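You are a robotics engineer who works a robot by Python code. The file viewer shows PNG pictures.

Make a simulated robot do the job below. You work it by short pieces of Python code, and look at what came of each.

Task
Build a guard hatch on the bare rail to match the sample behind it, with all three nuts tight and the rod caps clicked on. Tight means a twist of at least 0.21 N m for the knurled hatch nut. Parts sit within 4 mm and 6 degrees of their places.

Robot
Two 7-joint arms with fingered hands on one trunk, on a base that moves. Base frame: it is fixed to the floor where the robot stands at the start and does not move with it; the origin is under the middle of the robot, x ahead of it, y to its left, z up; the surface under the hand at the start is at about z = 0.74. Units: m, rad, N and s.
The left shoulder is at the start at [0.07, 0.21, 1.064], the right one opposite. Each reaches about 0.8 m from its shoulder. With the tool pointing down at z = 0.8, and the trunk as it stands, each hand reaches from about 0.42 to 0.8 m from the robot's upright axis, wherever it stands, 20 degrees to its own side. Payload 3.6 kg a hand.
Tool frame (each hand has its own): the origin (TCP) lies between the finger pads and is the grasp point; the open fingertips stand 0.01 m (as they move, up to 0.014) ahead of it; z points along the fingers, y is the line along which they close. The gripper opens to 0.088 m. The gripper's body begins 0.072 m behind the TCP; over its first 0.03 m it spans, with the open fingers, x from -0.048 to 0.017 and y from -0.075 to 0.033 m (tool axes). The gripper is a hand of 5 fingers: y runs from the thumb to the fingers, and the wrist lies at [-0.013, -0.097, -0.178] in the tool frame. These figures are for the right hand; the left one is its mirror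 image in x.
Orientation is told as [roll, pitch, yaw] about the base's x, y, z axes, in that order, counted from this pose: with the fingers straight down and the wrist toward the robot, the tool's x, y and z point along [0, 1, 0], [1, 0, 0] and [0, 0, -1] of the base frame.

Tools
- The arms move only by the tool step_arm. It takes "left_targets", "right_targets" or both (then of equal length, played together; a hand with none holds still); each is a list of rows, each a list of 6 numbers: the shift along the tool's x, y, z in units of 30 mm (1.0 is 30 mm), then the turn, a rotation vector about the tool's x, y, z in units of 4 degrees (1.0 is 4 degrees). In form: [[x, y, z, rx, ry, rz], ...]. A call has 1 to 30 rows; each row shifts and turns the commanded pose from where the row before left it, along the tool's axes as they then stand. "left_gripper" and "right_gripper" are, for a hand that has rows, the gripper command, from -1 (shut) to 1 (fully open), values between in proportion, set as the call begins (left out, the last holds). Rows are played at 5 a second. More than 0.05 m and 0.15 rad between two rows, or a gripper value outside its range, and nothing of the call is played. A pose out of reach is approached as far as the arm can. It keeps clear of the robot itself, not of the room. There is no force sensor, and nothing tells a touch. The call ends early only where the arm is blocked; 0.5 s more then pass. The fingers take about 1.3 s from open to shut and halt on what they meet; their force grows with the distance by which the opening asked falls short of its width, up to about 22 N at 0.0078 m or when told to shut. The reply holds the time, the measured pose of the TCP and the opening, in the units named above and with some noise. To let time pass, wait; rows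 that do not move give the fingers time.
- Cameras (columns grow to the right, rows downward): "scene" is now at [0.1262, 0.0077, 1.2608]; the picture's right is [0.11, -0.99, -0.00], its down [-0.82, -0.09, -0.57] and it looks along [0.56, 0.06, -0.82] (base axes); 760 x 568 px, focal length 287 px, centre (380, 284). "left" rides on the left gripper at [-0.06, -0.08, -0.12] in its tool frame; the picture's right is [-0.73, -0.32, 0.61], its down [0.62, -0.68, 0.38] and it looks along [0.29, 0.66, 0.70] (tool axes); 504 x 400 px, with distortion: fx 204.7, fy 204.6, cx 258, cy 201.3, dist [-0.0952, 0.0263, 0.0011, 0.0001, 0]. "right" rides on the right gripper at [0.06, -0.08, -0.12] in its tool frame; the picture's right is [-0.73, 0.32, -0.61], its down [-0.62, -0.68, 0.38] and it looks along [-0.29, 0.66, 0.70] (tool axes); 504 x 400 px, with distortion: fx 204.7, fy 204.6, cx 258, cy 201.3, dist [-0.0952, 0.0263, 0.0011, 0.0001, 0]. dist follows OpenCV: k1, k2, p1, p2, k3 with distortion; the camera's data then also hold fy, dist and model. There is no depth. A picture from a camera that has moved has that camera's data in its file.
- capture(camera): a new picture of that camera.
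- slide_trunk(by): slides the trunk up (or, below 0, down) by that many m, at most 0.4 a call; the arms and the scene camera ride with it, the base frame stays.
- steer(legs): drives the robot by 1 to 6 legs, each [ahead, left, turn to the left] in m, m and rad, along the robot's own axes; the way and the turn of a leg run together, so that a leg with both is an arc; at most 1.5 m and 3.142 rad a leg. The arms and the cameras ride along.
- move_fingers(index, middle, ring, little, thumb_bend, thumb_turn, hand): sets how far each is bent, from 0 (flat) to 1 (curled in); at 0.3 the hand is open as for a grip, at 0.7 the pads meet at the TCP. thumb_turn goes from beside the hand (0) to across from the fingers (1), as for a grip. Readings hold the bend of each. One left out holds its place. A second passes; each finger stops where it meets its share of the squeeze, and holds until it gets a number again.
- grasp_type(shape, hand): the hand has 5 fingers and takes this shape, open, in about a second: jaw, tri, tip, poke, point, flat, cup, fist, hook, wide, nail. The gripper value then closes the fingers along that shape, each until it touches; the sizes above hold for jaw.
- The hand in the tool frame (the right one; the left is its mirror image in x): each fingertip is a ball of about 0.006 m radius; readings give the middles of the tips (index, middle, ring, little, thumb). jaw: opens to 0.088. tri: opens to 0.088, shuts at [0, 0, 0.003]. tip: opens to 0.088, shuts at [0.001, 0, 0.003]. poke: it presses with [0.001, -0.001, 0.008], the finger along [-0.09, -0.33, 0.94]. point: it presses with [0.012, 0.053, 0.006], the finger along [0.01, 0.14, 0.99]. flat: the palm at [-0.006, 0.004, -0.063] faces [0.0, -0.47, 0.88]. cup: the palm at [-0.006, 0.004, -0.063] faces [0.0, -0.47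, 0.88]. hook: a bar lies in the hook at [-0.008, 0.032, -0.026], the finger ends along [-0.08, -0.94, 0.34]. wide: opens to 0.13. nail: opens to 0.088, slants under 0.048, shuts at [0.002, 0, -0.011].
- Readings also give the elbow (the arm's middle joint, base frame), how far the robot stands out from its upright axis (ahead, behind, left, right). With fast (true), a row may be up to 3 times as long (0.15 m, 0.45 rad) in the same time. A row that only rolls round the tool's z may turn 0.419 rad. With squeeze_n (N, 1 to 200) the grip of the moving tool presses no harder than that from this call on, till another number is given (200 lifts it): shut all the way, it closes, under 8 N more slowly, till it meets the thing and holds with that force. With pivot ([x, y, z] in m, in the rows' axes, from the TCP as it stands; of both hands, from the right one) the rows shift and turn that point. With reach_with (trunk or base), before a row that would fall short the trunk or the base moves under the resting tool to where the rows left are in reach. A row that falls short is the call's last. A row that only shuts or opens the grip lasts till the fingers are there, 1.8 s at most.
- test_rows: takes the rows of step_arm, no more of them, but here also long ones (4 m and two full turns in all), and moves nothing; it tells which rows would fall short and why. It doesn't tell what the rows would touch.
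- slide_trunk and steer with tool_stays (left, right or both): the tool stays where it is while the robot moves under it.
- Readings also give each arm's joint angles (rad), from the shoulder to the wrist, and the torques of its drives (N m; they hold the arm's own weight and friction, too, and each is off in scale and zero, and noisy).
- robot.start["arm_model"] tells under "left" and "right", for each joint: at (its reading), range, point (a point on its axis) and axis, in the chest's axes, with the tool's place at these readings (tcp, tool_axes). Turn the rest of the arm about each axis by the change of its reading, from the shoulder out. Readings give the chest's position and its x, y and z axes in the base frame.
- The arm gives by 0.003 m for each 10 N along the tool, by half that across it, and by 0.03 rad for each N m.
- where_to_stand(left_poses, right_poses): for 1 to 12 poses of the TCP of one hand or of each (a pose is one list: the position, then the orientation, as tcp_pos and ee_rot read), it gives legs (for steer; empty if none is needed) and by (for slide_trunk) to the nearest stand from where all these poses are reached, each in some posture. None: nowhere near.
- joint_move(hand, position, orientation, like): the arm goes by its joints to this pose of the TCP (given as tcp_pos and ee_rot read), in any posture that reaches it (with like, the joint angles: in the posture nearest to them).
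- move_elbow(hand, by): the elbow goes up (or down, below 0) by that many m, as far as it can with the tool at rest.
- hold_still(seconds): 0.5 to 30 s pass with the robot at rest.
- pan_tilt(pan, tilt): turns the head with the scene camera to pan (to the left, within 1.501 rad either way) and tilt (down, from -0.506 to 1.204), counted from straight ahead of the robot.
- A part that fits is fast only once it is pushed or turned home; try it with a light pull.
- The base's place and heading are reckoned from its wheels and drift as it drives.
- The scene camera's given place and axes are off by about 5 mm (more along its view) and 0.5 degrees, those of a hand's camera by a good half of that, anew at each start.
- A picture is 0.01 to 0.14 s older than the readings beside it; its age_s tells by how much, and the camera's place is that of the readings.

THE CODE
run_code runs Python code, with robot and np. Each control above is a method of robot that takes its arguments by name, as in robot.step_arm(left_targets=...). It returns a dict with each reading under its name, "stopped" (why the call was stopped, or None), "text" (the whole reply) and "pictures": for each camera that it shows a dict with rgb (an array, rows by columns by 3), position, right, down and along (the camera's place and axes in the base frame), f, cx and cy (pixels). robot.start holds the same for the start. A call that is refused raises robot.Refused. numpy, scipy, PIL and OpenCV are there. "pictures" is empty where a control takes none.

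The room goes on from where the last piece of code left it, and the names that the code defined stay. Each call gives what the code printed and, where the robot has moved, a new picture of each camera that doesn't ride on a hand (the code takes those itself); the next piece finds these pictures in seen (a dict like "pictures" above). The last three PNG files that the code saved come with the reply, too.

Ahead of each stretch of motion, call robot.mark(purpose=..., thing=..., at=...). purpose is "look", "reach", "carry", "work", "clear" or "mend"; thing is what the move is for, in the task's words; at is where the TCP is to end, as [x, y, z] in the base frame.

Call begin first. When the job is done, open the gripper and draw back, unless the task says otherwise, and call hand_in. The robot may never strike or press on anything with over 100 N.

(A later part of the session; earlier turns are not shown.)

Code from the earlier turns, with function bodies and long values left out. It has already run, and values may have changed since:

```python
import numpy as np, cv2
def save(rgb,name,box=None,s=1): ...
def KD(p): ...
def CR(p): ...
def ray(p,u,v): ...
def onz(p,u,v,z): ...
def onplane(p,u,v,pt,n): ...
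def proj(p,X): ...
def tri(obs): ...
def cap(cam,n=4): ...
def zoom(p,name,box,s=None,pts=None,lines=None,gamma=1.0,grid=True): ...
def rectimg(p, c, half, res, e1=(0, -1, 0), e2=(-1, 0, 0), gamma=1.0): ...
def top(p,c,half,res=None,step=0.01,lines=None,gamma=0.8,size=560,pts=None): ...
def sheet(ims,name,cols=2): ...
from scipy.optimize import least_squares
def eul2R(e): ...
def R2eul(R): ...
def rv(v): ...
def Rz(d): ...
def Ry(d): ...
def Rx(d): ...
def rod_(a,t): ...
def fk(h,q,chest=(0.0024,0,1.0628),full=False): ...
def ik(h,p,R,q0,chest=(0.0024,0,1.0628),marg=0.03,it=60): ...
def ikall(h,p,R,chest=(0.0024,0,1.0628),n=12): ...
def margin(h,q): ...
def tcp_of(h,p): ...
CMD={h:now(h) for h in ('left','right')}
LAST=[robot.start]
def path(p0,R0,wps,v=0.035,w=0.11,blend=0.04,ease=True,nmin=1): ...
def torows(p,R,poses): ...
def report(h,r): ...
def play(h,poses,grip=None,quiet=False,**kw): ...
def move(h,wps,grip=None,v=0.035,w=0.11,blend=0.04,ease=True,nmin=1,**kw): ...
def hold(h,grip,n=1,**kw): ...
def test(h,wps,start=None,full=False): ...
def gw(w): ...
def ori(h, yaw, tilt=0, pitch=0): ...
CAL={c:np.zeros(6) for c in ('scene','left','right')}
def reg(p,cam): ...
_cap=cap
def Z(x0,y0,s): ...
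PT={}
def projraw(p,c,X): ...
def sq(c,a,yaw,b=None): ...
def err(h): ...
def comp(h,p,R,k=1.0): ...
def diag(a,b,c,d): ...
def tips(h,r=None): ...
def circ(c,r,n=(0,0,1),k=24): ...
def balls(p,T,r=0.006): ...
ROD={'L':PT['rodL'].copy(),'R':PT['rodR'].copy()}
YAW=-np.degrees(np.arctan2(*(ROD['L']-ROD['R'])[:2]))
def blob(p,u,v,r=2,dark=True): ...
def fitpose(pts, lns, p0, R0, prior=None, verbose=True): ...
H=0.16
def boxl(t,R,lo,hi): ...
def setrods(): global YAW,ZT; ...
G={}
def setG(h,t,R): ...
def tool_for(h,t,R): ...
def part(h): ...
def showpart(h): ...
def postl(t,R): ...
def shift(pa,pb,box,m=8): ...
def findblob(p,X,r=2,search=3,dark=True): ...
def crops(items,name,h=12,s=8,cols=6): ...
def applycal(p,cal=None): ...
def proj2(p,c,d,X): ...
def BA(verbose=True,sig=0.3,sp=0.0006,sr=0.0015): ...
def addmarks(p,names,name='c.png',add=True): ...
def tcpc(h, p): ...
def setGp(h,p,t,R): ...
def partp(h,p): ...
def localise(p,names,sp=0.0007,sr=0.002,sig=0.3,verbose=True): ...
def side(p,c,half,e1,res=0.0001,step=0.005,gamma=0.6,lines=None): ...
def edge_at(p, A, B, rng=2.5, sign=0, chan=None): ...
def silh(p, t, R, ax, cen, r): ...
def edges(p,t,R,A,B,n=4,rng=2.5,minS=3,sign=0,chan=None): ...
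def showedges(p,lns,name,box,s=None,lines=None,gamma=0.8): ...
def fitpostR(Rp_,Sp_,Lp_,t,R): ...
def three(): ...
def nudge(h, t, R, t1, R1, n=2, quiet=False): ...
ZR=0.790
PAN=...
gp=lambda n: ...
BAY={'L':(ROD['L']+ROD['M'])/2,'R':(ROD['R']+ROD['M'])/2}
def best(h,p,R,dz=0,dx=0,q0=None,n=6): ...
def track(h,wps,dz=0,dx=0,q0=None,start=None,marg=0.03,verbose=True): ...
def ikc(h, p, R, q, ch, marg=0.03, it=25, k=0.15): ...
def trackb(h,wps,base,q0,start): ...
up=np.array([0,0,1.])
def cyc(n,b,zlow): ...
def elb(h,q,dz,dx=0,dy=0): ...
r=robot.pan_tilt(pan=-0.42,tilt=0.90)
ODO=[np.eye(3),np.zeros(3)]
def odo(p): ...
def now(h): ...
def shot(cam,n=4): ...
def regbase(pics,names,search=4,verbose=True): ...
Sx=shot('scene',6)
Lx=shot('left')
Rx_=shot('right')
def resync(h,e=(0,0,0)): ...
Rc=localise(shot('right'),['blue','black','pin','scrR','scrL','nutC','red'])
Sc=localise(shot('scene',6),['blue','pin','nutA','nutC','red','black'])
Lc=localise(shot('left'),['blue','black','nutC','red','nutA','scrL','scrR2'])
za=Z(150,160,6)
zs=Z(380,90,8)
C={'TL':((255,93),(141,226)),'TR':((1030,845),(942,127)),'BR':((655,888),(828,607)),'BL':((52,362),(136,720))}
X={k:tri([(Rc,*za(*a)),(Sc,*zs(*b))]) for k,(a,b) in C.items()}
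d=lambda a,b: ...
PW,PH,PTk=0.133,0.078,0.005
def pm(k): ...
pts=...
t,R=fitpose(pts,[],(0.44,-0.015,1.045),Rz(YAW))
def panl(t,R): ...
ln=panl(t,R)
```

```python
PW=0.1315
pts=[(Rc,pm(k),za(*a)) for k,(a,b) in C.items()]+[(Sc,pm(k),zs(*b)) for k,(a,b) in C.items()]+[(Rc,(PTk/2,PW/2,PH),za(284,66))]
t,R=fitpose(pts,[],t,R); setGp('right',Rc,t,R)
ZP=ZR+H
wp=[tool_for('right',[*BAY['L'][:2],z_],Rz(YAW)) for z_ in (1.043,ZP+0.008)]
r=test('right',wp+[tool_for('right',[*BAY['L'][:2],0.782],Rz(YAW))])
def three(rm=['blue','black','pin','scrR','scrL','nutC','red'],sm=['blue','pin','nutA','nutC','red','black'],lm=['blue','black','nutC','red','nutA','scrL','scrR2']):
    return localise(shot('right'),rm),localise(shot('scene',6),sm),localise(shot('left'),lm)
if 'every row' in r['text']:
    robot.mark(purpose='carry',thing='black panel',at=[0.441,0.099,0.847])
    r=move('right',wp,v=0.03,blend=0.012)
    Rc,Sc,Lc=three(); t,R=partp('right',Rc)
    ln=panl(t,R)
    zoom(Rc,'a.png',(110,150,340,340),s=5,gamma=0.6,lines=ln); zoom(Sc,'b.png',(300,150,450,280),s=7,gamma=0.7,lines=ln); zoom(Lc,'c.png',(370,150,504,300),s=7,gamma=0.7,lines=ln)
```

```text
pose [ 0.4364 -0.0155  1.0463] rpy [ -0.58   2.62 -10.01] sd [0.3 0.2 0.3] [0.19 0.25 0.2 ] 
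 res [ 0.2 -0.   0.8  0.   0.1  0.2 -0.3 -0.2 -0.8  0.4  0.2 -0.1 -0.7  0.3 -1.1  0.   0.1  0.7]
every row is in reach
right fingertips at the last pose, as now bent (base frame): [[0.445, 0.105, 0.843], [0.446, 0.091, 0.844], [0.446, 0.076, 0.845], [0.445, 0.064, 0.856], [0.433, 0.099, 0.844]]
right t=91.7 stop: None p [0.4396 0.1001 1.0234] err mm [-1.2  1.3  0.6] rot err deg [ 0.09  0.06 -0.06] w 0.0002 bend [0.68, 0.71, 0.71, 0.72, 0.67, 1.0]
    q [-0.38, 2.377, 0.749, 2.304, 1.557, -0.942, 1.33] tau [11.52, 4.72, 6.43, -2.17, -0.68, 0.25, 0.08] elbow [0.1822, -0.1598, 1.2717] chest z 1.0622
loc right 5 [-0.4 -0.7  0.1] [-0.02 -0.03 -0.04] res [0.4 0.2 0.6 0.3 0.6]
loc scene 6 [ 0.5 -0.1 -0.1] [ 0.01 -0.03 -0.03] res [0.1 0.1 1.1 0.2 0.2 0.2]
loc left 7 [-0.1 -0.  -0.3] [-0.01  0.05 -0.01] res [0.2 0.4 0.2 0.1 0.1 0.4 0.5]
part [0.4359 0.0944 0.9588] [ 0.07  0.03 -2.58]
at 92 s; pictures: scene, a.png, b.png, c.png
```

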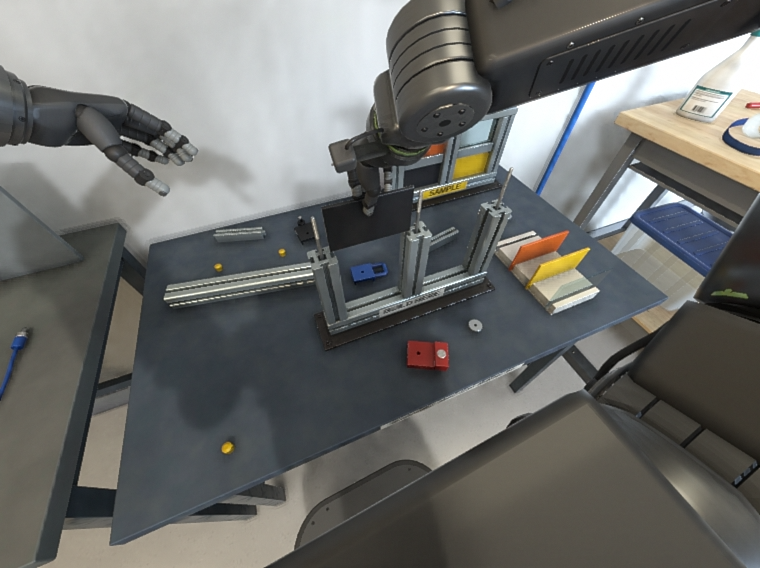

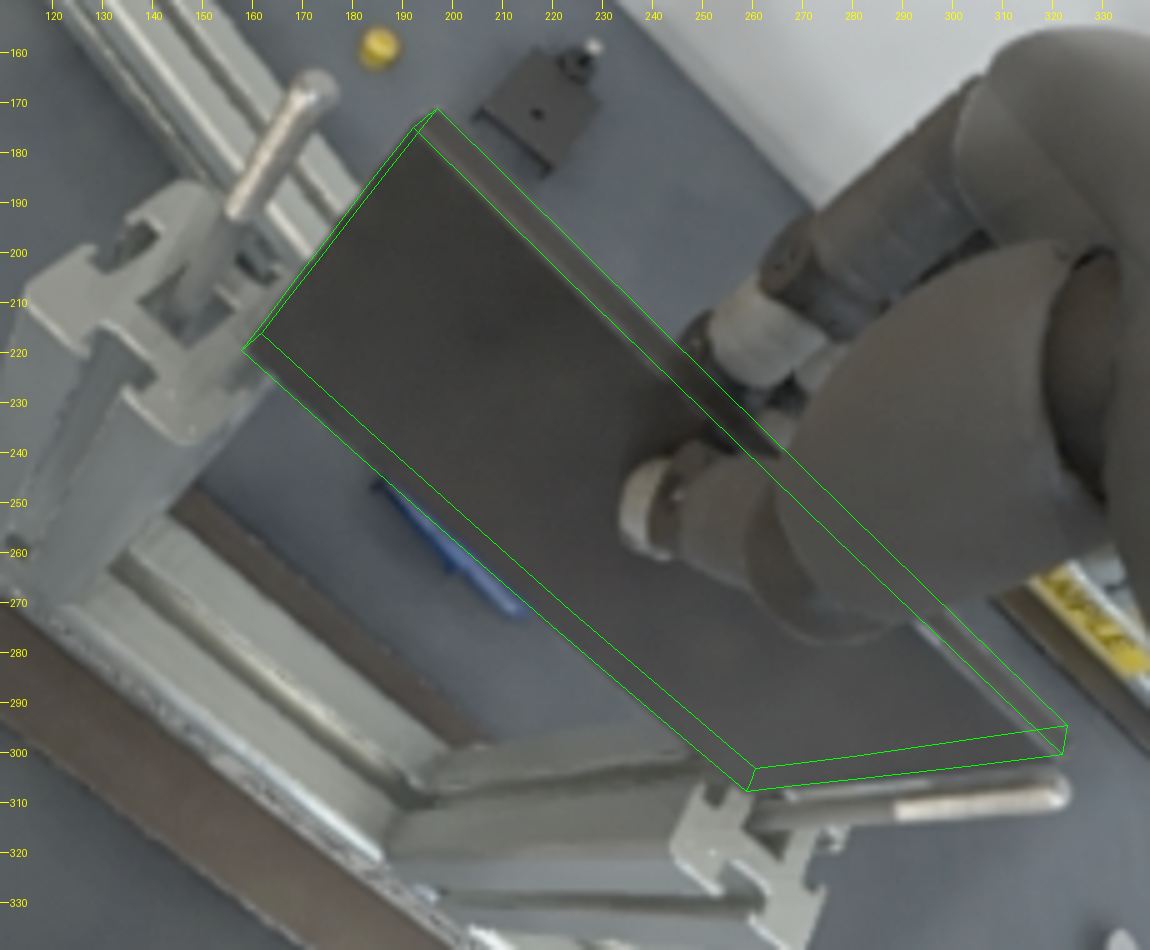

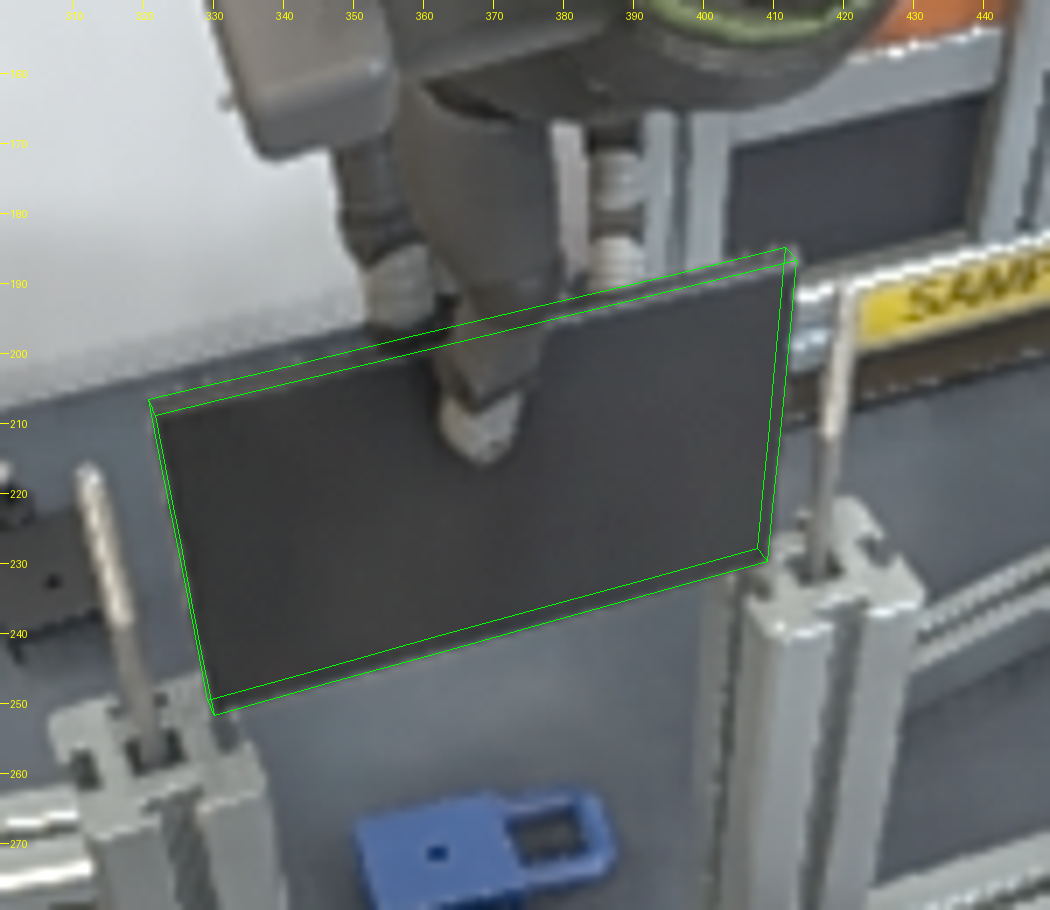

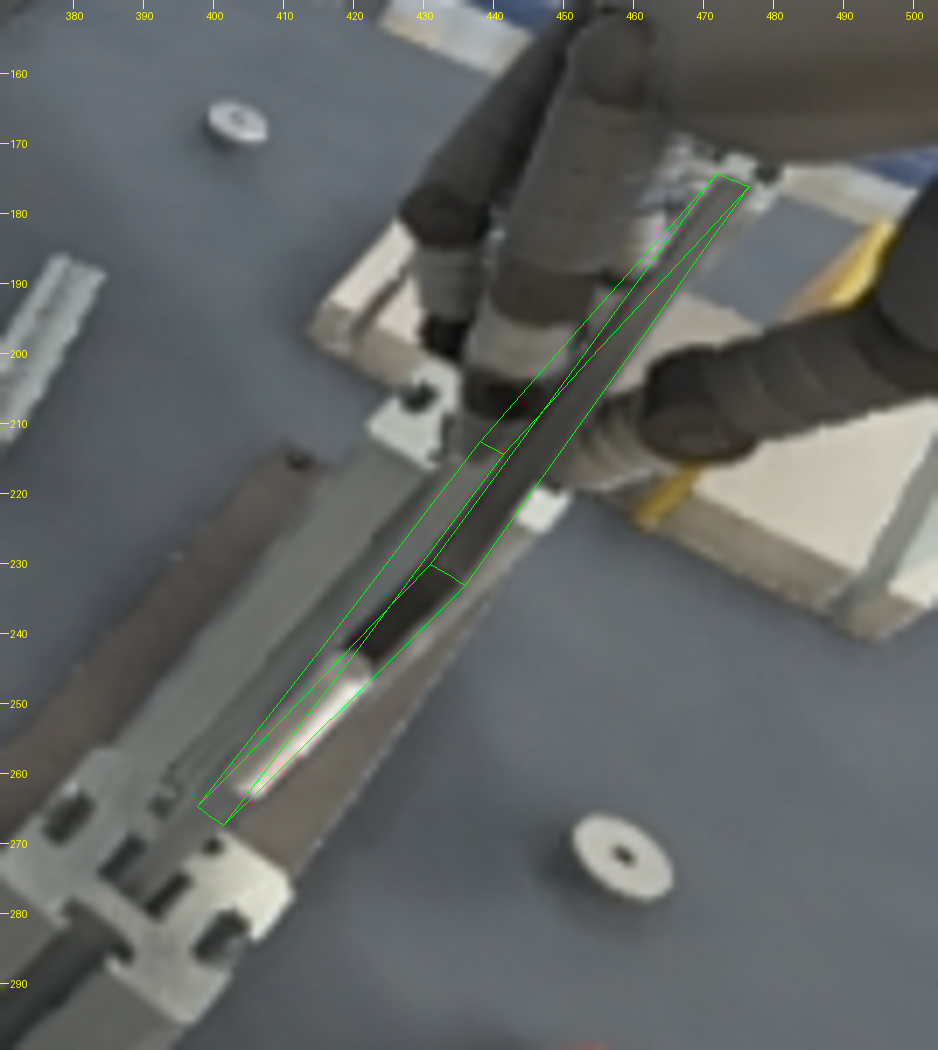

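```python
def posttop(k,z_=None):
    c=np.array([*ROD[k][:2],z_ or ZP]); return c,[sq(c,.04,YAW),sq(c,.012,YAW)]
sheet([top(p,posttop(k)[0],0.028,size=380,lines=posttop(k)[1],step=0.005) for k in 'LM' for p in (Rc,Sc,Lc)],'a.png',3)
def tau(h): return np.array(LAST[0][h+'_joint torques'])
def goto_part(h,p,targets,**kw):
    # bring the held part (as seen in the localised picture p) to the targets, relative to the commanded pose
    pt,Rt=tcpc(h,p); e=pt-CMD[h][0]; E=Rt@CMD[h][1].T; wp=[]
    for t,R in targets:
        a,b=tool_for(h,t,R); wp.append((a-e,E.T@b))
    return move(h,wp,**kw)
t0=tau('right')
r=goto_part('right',Rc,[([*BAY['L'][:2],z_],Rz(YAW)) for z_ in (ZP+0.004,ZP-0.004)],v=0.004,blend=0.001,ease=False)
print(tau('right')-t0)
Rc2=localise(shot('right'),['black','pin','scrR','scrL','nutC','red']); t,R=partp('right',Rc2)
print(shift(Rc,Rc2,(184,168,204,190)),shift(Rc,Rc2,(305,285,326,303)))
zoom(Rc2,'b.png',(110,150,340,340),s=5,gamma=0.6,lines=panl(t,R))
```

```text
right t=93.0 stop: None p [0.4421 0.0988 1.0092] err mm [-0.3  0.5 -0.8] rot err deg [-0.01  0.22 -0.11] w 0.0002 bend [0.68, 0.71, 0.71, 0.72, 0.67, 1.0]
    q [-0.407, 2.381, 0.73, 2.318, 1.501, -0.923, 1.367] tau [10.54, 4.77, 6.42, -2.15, -0.76, 0.28, 0.1] elbow [0.1861, -0.1568, 1.2692] chest z 1.0622
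[-0.98  0.05 -0.01  0.02 -0.08  0.03  0.02]
loc right 5 [-0.3  0.2  2.1] [-0.02 -0.04 -0.04] res [0.2 0.3 0.1 0.5 0.5]
part [0.4385 0.0938 0.9466] [-0.11  0.15 -2.54]
(array([-0.0597, -0.0889]), np.float32(0.9896826)) (array([ 0.3619, -0.3885]), np.float32(0.89349973))
at 93 s; pictures: scene, a.png, b.png
```

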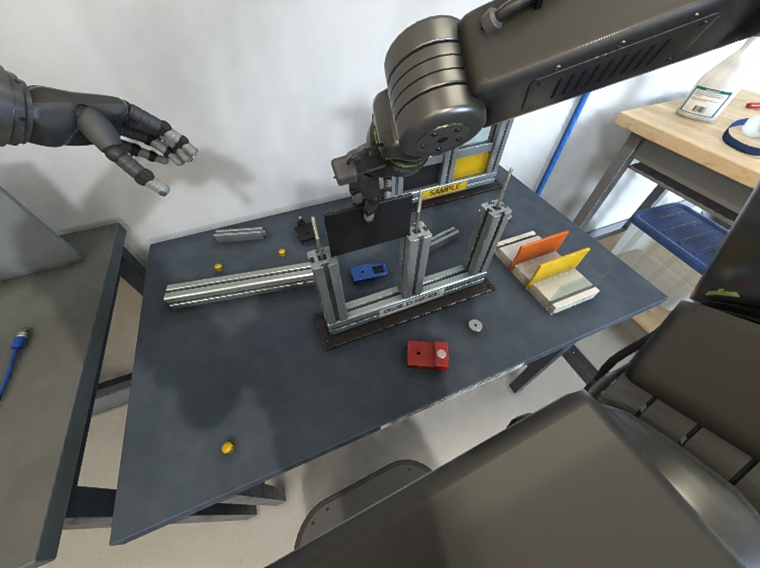

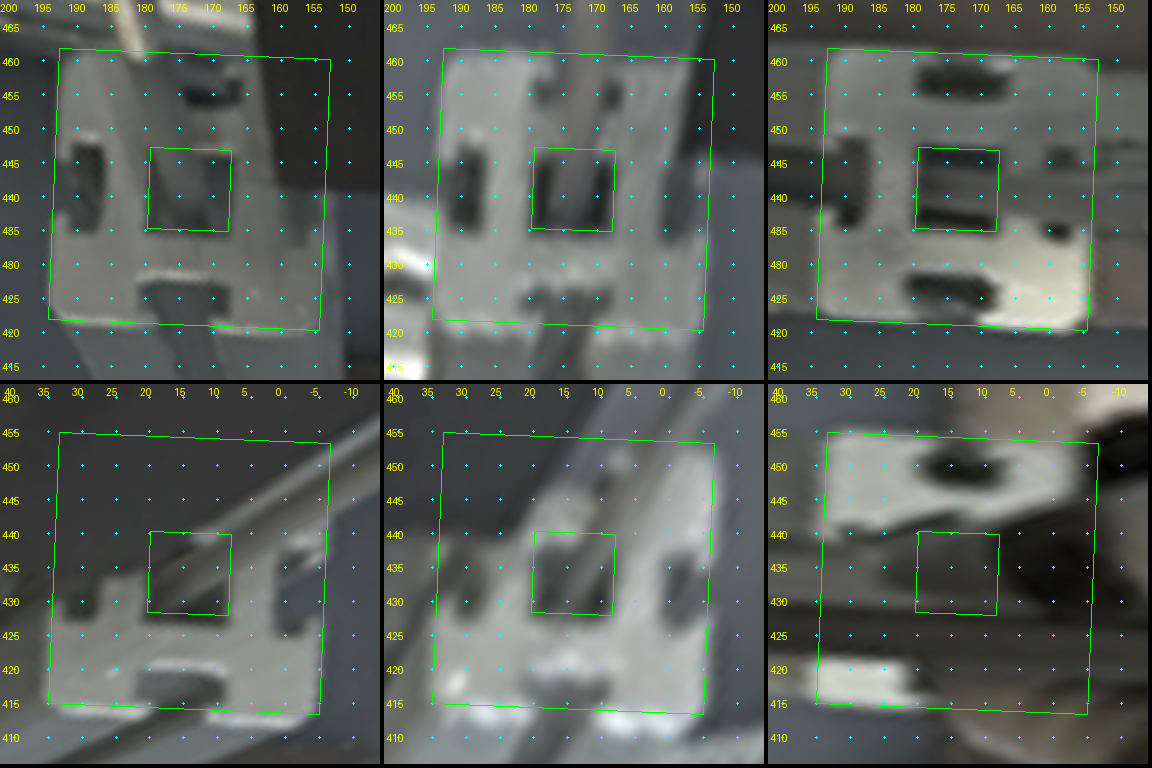

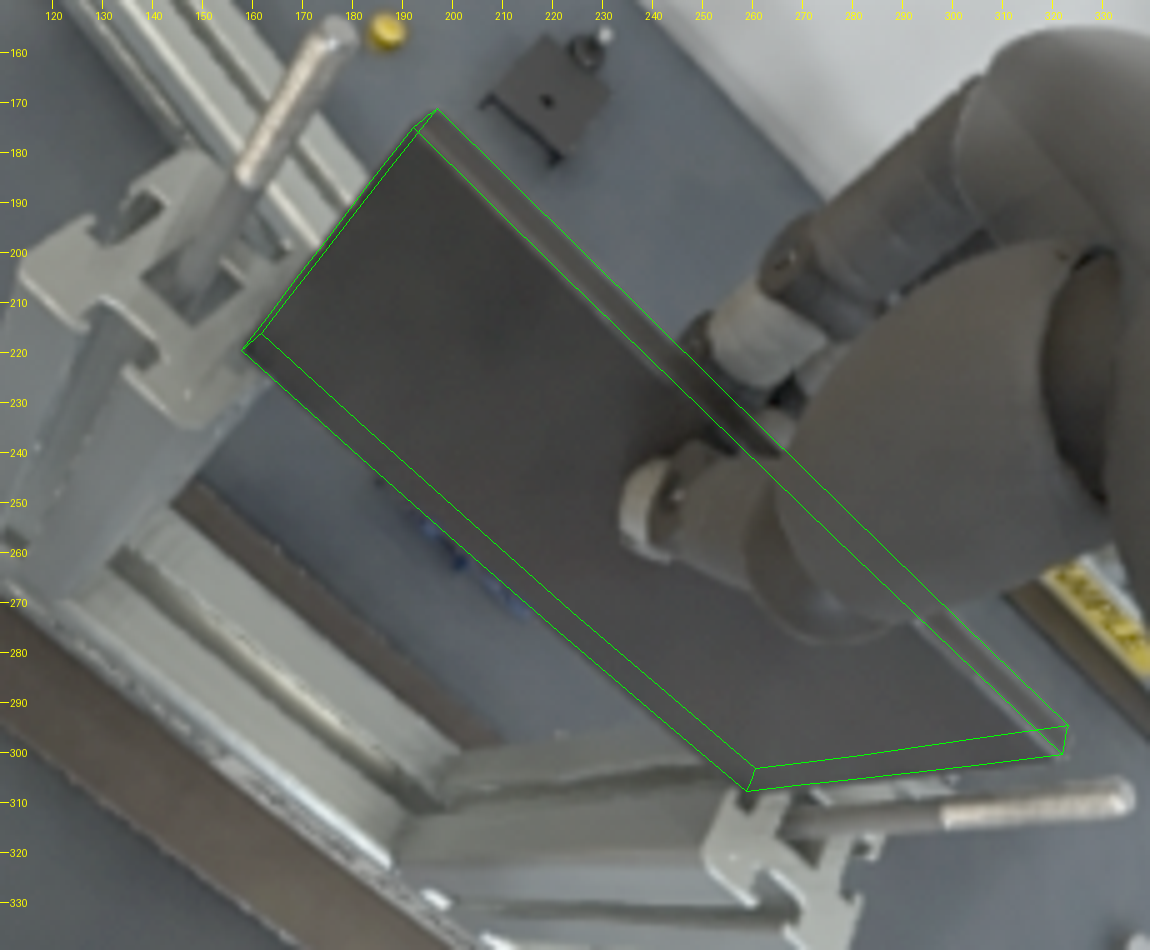

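```python
t0=tau('right')
r=goto_part('right',Rc2,[([BAY['L'][0]-0.0003,BAY['L'][1],z_],Rz(YAW)) for z_ in (0.93,0.796)],v=0.025)
print(tau('right')-t0)
Rc3=localise(shot('right'),['black','pin','scrL','nutA','blue']); t,R=partp('right',Rc3)
s1=shift(Rc,Rc3,(184,168,204,190)); print(s1)
if abs((tau('right')-t0)[5])<0.6:
    r=goto_part('right',Rc3,[([*BAY['L'][:2],0.7815],Rz(YAW))],v=0.004,ease=False); print(tau('right')-t0)
Rc4=localise(shot('right'),['black','pin','scrL','nutA','blue']); t,R=partp('right',Rc4); Sc4=shot('scene')
zoom(Rc4,'b.png',(90,130,340,340),s=4,gamma=0.6,lines=panl(t,R))
```

```text
right t=95.0 stop: None p [0.4406 0.0998 0.8608] err mm [-0.4  1.6  1.4] rot err deg [-0.08  0.22 -0.08] w 0.0002 bend [0.68, 0.71, 0.71, 0.72, 0.67, 1.0]
    q [-0.871, 2.395, 0.667, 2.416, 0.799, -0.965, 1.836] tau [12.79, 2.52, 6.2, -0.36, -0.47, 0.03, 0.0] elbow [0.2689, -0.1571, 1.198] chest z 1.0622
[ 2.25 -2.25 -0.22  1.79  0.29 -0.25 -0.1 ]
loc right 5 [-0.4 -0.9 -0.7] [-0.    0.07 -0.14] res [0.7 0.3 0.2 0.9 0.5]
part [0.4366 0.0937 0.7952] [-0.05  0.1  -2.57]
(array([5.291, 7.247]), np.float32(0.93582827))
right t=96.2 stop: None p [0.4413 0.0988 0.8489] err mm [-0.6  0.4  3.2] rot err deg [ 0.14 -0.18  0.12] w 0.0002 bend [0.68, 0.71, 0.71, 0.72, 0.67, 1.0]
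    q [-0.922, 2.393, 0.661, 2.41, 0.728, -0.97, 1.866] tau [13.13, 3.56, 5.99, -0.11, -0.35, -0.02, 0.0] elbow [0.2771, -0.1567, 1.186] chest z 1.0622
[ 2.59 -1.21 -0.43  2.04  0.41 -0.3  -0.1 ]
loc right 3 [-0.2 -0.3 -0.8] [-0.04  0.18  0.06] res [0.5 1.1 0.1]
part [0.4379 0.0937 0.7831] [ 0.19 -0.28 -2.09]
at 96 s; pictures: scene, b.png
```

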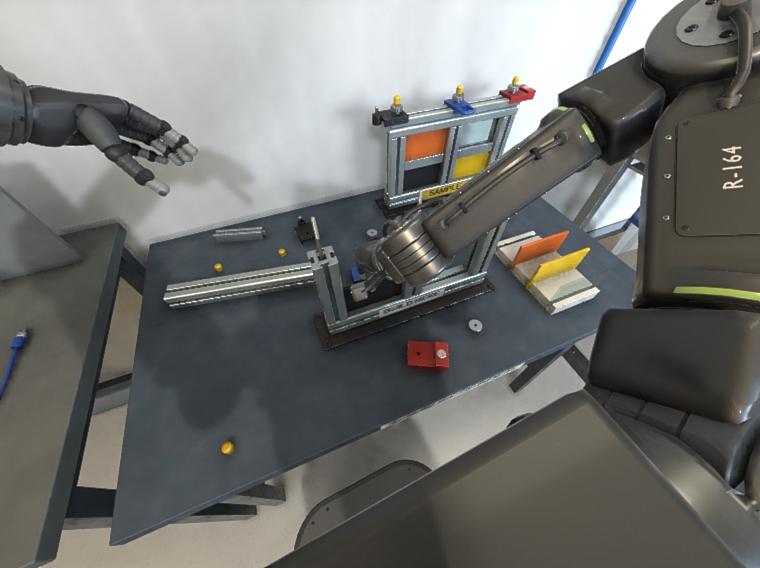

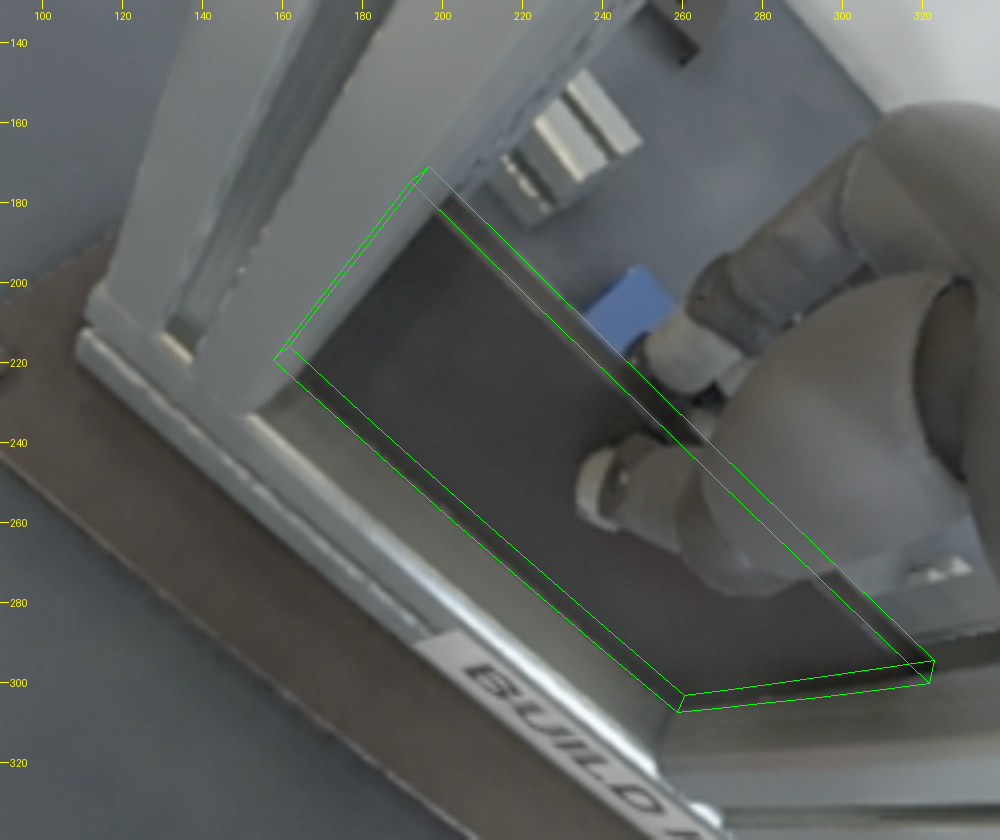

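```python
GP=(G['right'][0].copy(),G['right'][1].copy()); print(GP[0])
def pgrasp(n):
    G['right']=GP; return tool_for('right',PAN[n]-[0,0,PH],Rz(YAW))
gy,Ry_=pgrasp('yellow'); gy[2]=PAN['yellow'][2]-0.014
p0,R0_=CMD['right']
wp=[((p0[0],p0[1],1.06),R0_),((0.40,-0.23,1.055),Ry_),(gy+0.10*up,Ry_),(gy+0.04*up,Ry_)]
tr=[tool_for('right',[*BAY['R'][:2],z_],Rz(YAW)) for z_ in (1.043,ZP+0.008,0.782)]
r=test('right',wp+[(gy,Ry_),(gy+0.12*up,Ry_),((0.39,-0.25,1.11),Ry_)]+tr)
if 'every row' in r['text']:
    robot.mark(purpose='clear',thing='black panel',at=[float(p0[0]),float(p0[1]),1.06])
    r=hold('right',gw(0.034),quiet=True)
    Rd=shot('right')
    robot.mark(purpose='reach',thing='yellow panel',at=[float(a) for a in gy])
    r=move('right',wp,blend=0.035)
    Ra=shot('right'); save(Ra['rgb'],'a.png',None,2)
    top(Ra,PAN['yellow'],(0.09,0.03),size=1200,lines=[sq(PAN['yellow'],0.005,YAW,PW)]).save('b.png')
    Sa=shot('scene'); zoom(Sa,'c.png',(300,200,520,350),lines=panl([*BAY['L'][:2],0.783],Rz(YAW)))
```

```text
[-0.0049 -0.0066  0.0645]
every row is in reach
right fingertips at the last pose, as now bent (base frame): [[0.438, -0.053, 0.842], [0.439, -0.068, 0.843], [0.439, -0.083, 0.846], [0.437, -0.095, 0.857], [0.426, -0.06, 0.844]]
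right t=104.2 stop: None p [ 0.3514 -0.3047  0.8521] err mm [-1.3  2.4  0.6] rot err deg [-0.06  0.05  0.22] w 0.0321 bend [0.55, 0.54, 0.54, 0.54, 0.55, 1.0]
    q [1.068, 2.012, -1.414, 1.841, 2.018, -0.576, -0.475] tau [0.89, 7.44, 8.96, -0.45, 0.11, 0.75, 0.1] elbow [-0.0166, -0.253, 1.12] chest z 1.0647
at 104 s; pictures: scene, a.png, b.png, c.png
```

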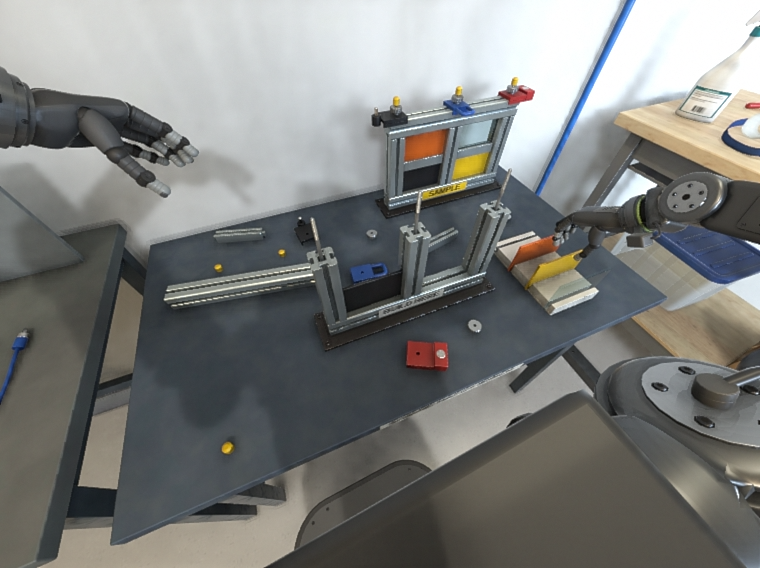

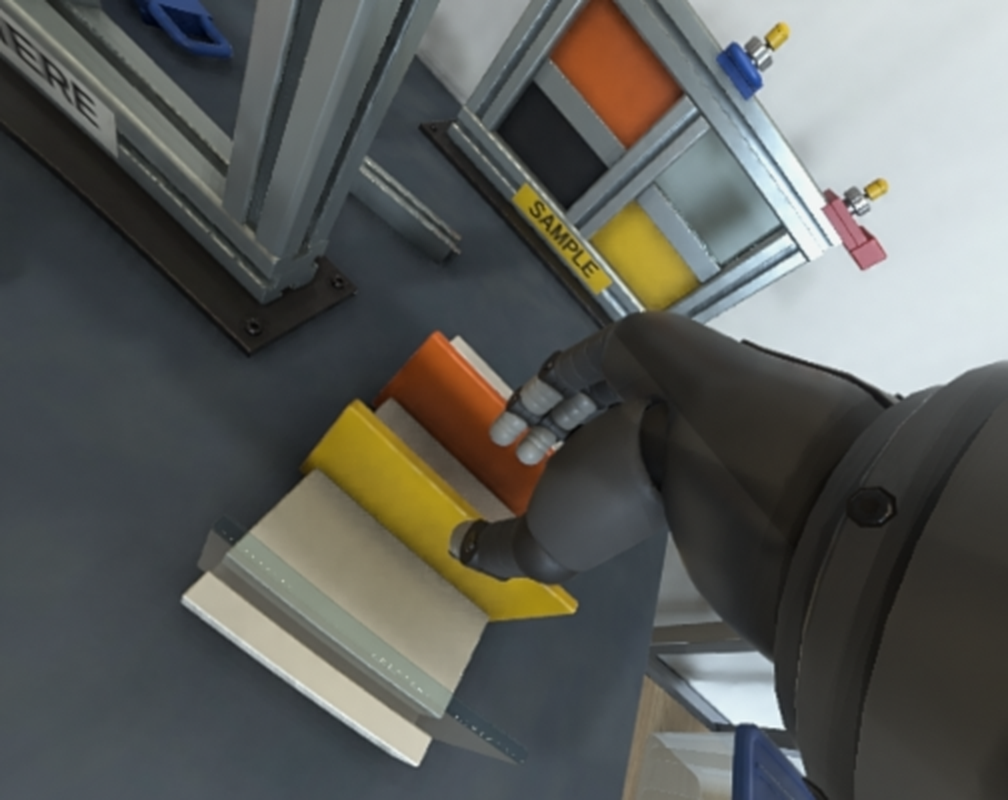

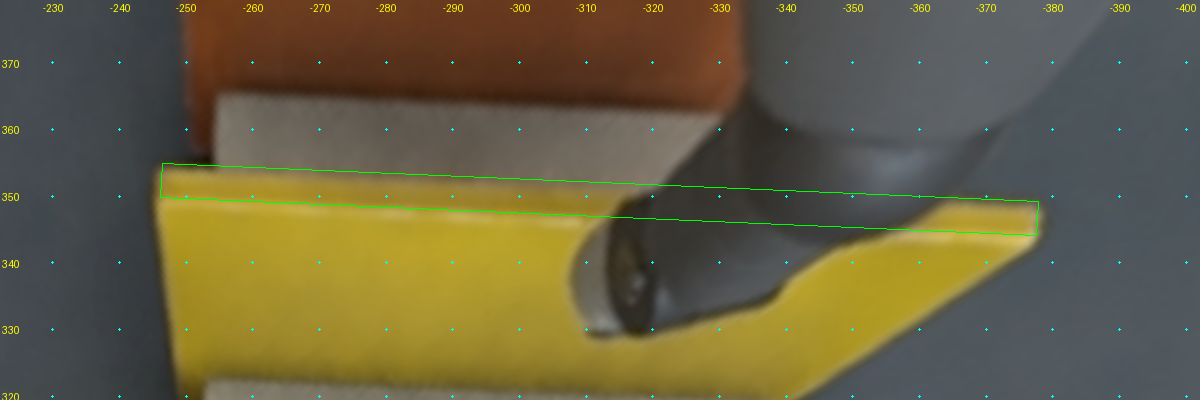

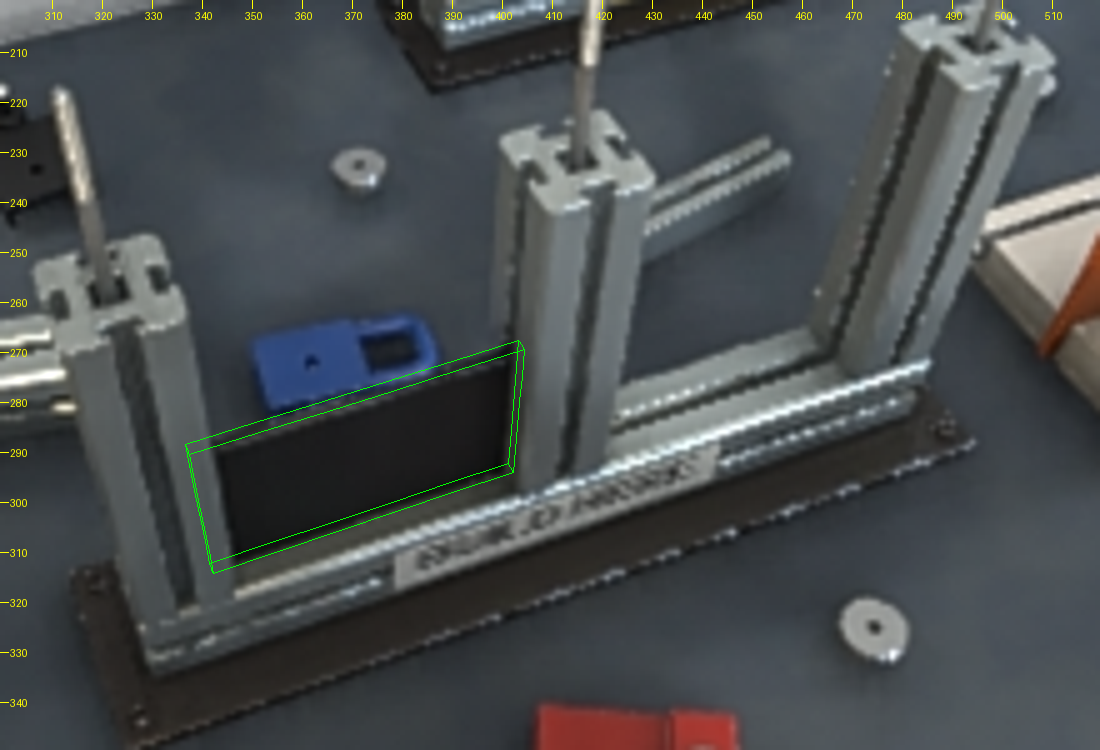

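```python
def boxsil(p,t,R,lo,hi):
    o=R.T@(p['position']-t); B=[lo,hi]; out=[]
    vis=lambda ax,s:(o[ax]>hi[ax]) if s else (o[ax]<lo[ax])
    for ax in range(3):
        a,b=[i for i in range(3) if i!=ax]
        for sa in (0,1):
            for sb in (0,1):
                if vis(a,sa)!=vis(b,sb):
                    A=np.zeros(3);A[a]=B[sa][a];A[b]=B[sb][b];A2=A.copy();A[ax]=lo[ax];A2[ax]=hi[ax];out.append((A,A2))
    return out
def fitbox(pics,t,R,lo,hi,skip=None,rngs=(5,3,2),seg=0.012,minS=3,prior=(.004,.004,.004,.05,.05,.05)):
    for k,rg in enumerate(rngs):
        lns=[]
        for p in pics:
            for A,B in boxsil(p,t,R,lo,hi):
                L=np.linalg.norm(B-A)
                if L<0.015: continue
                u=(B-A)/L
                for l in edges(p,t,R,A+0.003*u,B-0.003*u,max(1,int(L/seg)),rng=rg,minS=minS):
                    if not (skip and skip(p,(l[1]+l[2])/2)): lns.append(l)
        t,R=fitpose([],lns,t,R,prior=prior,verbose=k==len(rngs)-1)
    return t,R,lns
def pskip(p,m):
    if m[2]>PH-0.001: return (-0.05<m[1]<0.02) if p['cam']=='right' else abs(m[1]+0.005)<0.04
    return False
def fitpanel(pics,t,R,**kw): return fitbox(pics,t,R,(-PTk/2,-PW/2,0),(PTk/2,PW/2,PH),pskip,**kw)
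def pbox(p,t,R,lo,hi,m=14):
    q=proj(p,np.concatenate(boxl(t,R,lo,hi))); h,w=p['rgb'].shape[:2]
    return (max(0,q[:,0].min()-m),max(0,q[:,1].min()-m),min(w,q[:,0].max()+m),min(h,q[:,1].max()+m))
def showfit(pics,lns,t,R,lo,hi,name='a.png',size=640,gamma=0.7,extra=[]):
    ims=[]
    for p in pics:
        b=pbox(p,t,R,lo,hi); s=max(1,int(size/max(b[2]-b[0],b[3]-b[1])))
        ims.append(showedges(p,lns,'tmp.png',b,s,boxl(t,R,lo,hi)+extra,gamma).copy())
    import os; os.remove('tmp.png'); sheet(ims,name,3 if len(ims)>2 else 2)
PLO,PHI=(-PTk/2,-PW/2,0),(PTk/2,PW/2,PH)
r=move('right',[comp('right',gy+[-0.0008,0.0003,0],Ry_)],v=0.02,quiet=True)
r=hold('right',-1); print(r['right_fingertips'])
robot.mark(purpose='carry',thing='yellow panel',at=[0.434,-0.06,0.847])
p0,R0_=CMD['right']
r=move('right',[(p0+0.025*up,R0_)],v=0.012,quiet=True,ease=False)
r=move('right',[(p0+0.14*up,R0_),((0.395,-0.25,1.108),Ry_),tool_for('right',[*BAY['R'][:2],1.043],Rz(YAW)),tool_for('right',[*BAY['R'][:2],ZP+0.012],Rz(YAW))],blend=0.02)
Rc,Sc,Lc=three(['blue','black','pin','scrR','nutA','nutC','red']); t,R=partp('right',Rc)
t,R,lns=fitpanel([Rc,Sc],t,R)
showfit([Rc,Sc,Lc],lns,t,R,PLO,PHI)
```

```text
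right t=107.1 stop: None p [ 0.3532 -0.3075  0.8119] err mm [-0.   1.6  1. ] rot err deg [ 0.04  0.08 -0.03] w 0.0001 bend [0.68, 0.7, 0.71, 0.71, 0.69, 1.0]
    q [1.068, 1.96, -1.524, 1.805, 2.033, -0.473, -0.525] tau [2.18, 7.75, 8.44, -0.41, 0.22, 0.43, 0.02] elbow [-0.0047, -0.2588, 1.1109] chest z 1.0647
[[0.0047, 0.0056, 0.0036], [-0.0095, 0.0047, 0.0028], [-0.0225, 0.0026, 0.0014], [-0.0358, 0.0022, -0.0095], [0.0015, -0.0086, 0.003]]
right t=112.5 stop: None p [ 0.4342 -0.0587  1.0276] err mm [0.3 1.9 0.8] rot err deg [-0.12 -0.07  0.12] w 0.0001 bend [0.67, 0.71, 0.71, 0.72, 0.69, 1.0]
    q [0.176, 2.187, 0.012, 2.236, 1.761, -0.768, 0.675] tau [7.48, 11.0, 7.13, -1.87, -0.39, 0.8, 0.13] elbow [0.0713, -0.2129, 1.2434] chest z 1.0636
loc right 5 [-0.3 -0.5  0.1] [-0.09  0.08  0.04] res [0.4 0.1 0.8 1.3 0.2]
loc scene 6 [ 0.2  0.  -0. ] [ 0.02 -0.06 -0.02] res [0.1 0.3 0.1 0.1 0.1 0.2]
loc left 7 [-0.2 -0.1 -0.3] [-0.01  0.06  0.03] res [0.2 0.4 0.2 0.2 0.1 0.6 0.5]
part [ 0.4305 -0.0644  0.9629] [-0.21 -0.01 -2.33]
pose [ 0.4281 -0.0647  0.9631] rpy [-1.3   2.19 -6.48] sd [0.2 0.2 0.3] [0.25 0.19 0.21] 
 res [ 0.2  0.2  0.2  0.2  0.2  0.2  0.3  0.3  0.4  0.4  0.3  0.3  0.2  0.2 -0.2 -0.1 -0.1 -0.1  0.   0.1  0.2 -0.1 -0.2 -0.2 -0.4 -0.7 -0.4 -0.6 -0.6 -0.5 -0.5
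 -0.5 -0.6 -0.6 -0.5 -0.5 -0.4 -0.  -0.   0.4  0.3  0.5  0.4  0.5  0.   0.6  0.4  1.   1.   0.1 -0.  -0.   0.1  0.1 -0.   0.1]
at 112 s; pictures: scene, a.png
```

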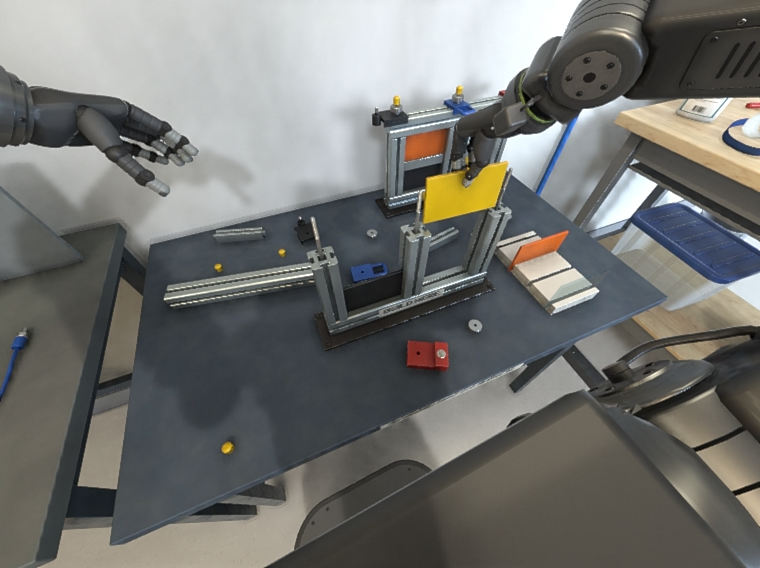

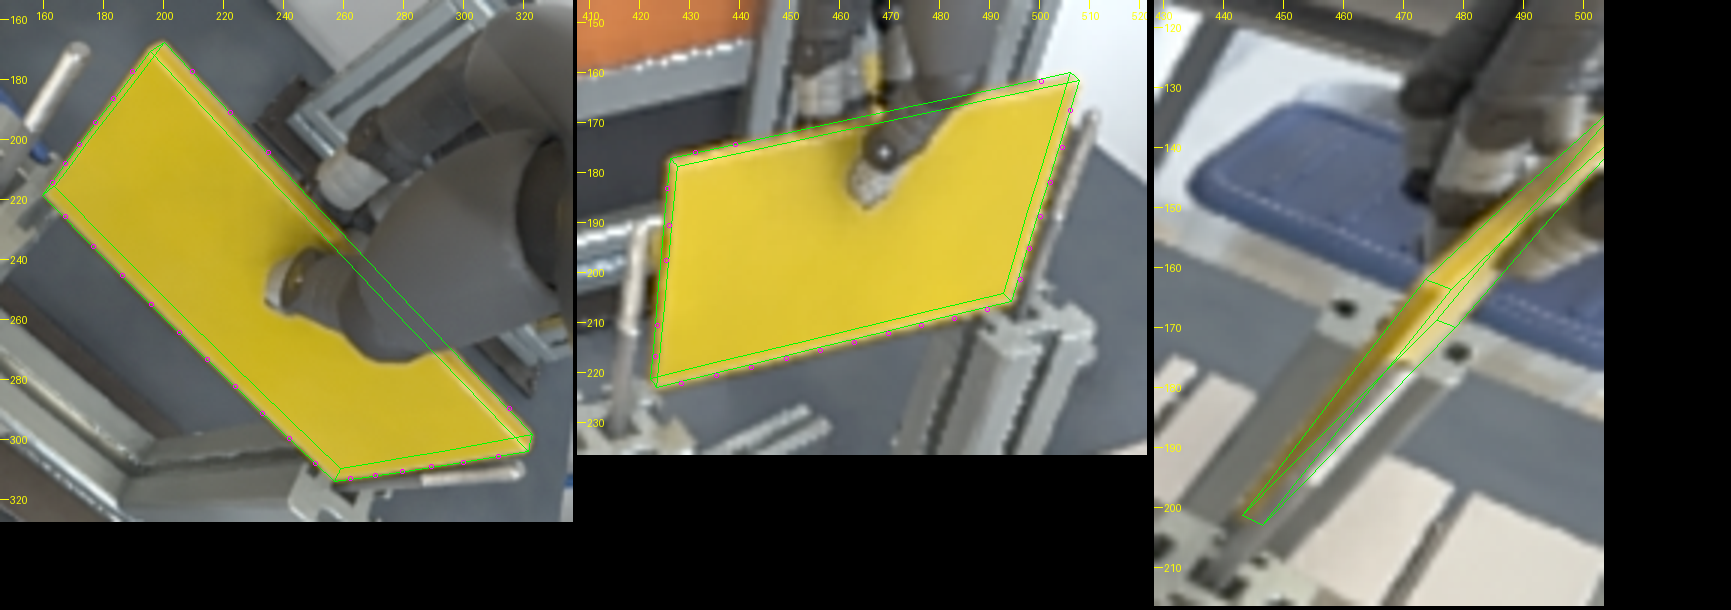

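```python
setGp('right',Rc,t,R)
r=goto_part('right',Rc,[([*BAY['R'][:2],ZP+0.005],Rz(YAW))],v=0.006,w=0.035)
Rc,Sc,Lc=three(['blue','black','pin','scrR','nutA','nutC','red']); t,R=partp('right',Rc)
def pskip(p,m):
    if p['cam']=='left': return not (m[0]>0 and (m[1]>PW/2-0.001 and m[2]>0.015 or m[2]>PH-0.001 and m[1]>0.025))
    if m[2]>PH-0.001: return (-0.05<m[1]<0.02) if p['cam']=='right' else abs(m[1]+0.005)<0.04
    return False
t,R,lns=fitpanel([Rc,Sc,Lc],t,R,rngs=(3,2,2))
def corners(t,R,b,L=None):
    o=[np.round((Rz(-YAW)@(t+R@[0,s*(L or PW)/2,0]-BAY[b])-[0,s*(L or PW)/2,0])[:2]*1000,1) for s in (1,-1)]; print('ends off (across, along) mm: left',o[0],'right',o[1])
corners(t,R,'R')
showfit([Rc,Sc,Lc],lns,t,R,PLO,PHI)
sheet([top(p,posttop(k)[0],0.028,size=380,lines=posttop(k)[1],step=0.005) for k in 'MR' for p in (Rc,Sc,Lc)],'b.png',3)
```

```text
right t=113.8 stop: None p [ 0.4342 -0.0607  1.0196] err mm [0.7 1.7 0.6] rot err deg [-0.05 -0.02 -0.  ] w 0.0001 bend [0.67, 0.71, 0.71, 0.72, 0.69, 1.0]
    q [0.23, 2.115, -0.052, 2.253, 1.733, -0.735, 0.602] tau [7.07, 11.26, 7.68, -1.74, -0.21, 0.87, 0.07] elbow [0.0665, -0.2233, 1.2233] chest z 1.0636
loc right 5 [-0.8  0.1 -0. ] [ 0.11  0.09 -0.05] res [0.4 0.2 0.4 0.7 0.3]
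loc scene 6 [0.1 0.  0. ] [ 0.02 -0.07 -0.01] res [0.1 0.3 0.1 0.1 0.  0.2]
loc left 7 [-0.1 -0.  -0.2] [-0.01  0.05  0.01] res [0.2 0.4 0.2 0.2 0.2 0.5 0.5]
part [ 0.4304 -0.0646  0.9545] [ 0.27  0.08 -2.69]
pose [ 0.4308 -0.0642  0.9552] rpy [ 0.6  -0.81 -1.79] sd [0.2 0.2 0.3] [0.23 0.17 0.17] 
 res [-0.2 -0.1 -0.  -0.1 -0.1  0.   0.1  0.1  0.2  0.2 -0.  -0.1 -0.1  0.  -0.  -0.2 -0.2 -0.1 -0.1 -0.   0.4  0.2  0.1 -0.1 -0.2 -0.3 -0.1 -0.  -0.  -0.1 -0.1
 -0.1 -0.1 -0.1 -0.2 -0.1  0.2  0.4  0.5 -0.1 -0.   0.1  0.1  0.1  0.   0.2  0.1 -0.  -0.1  0.7  0.1 -0.   0.   0.  -0.  -0.  -0. ]
ends off (across, along) mm: left [-0.7  1.3] right [0.9 1.3]
at 114 s; pictures: scene, a.png, b.png
```

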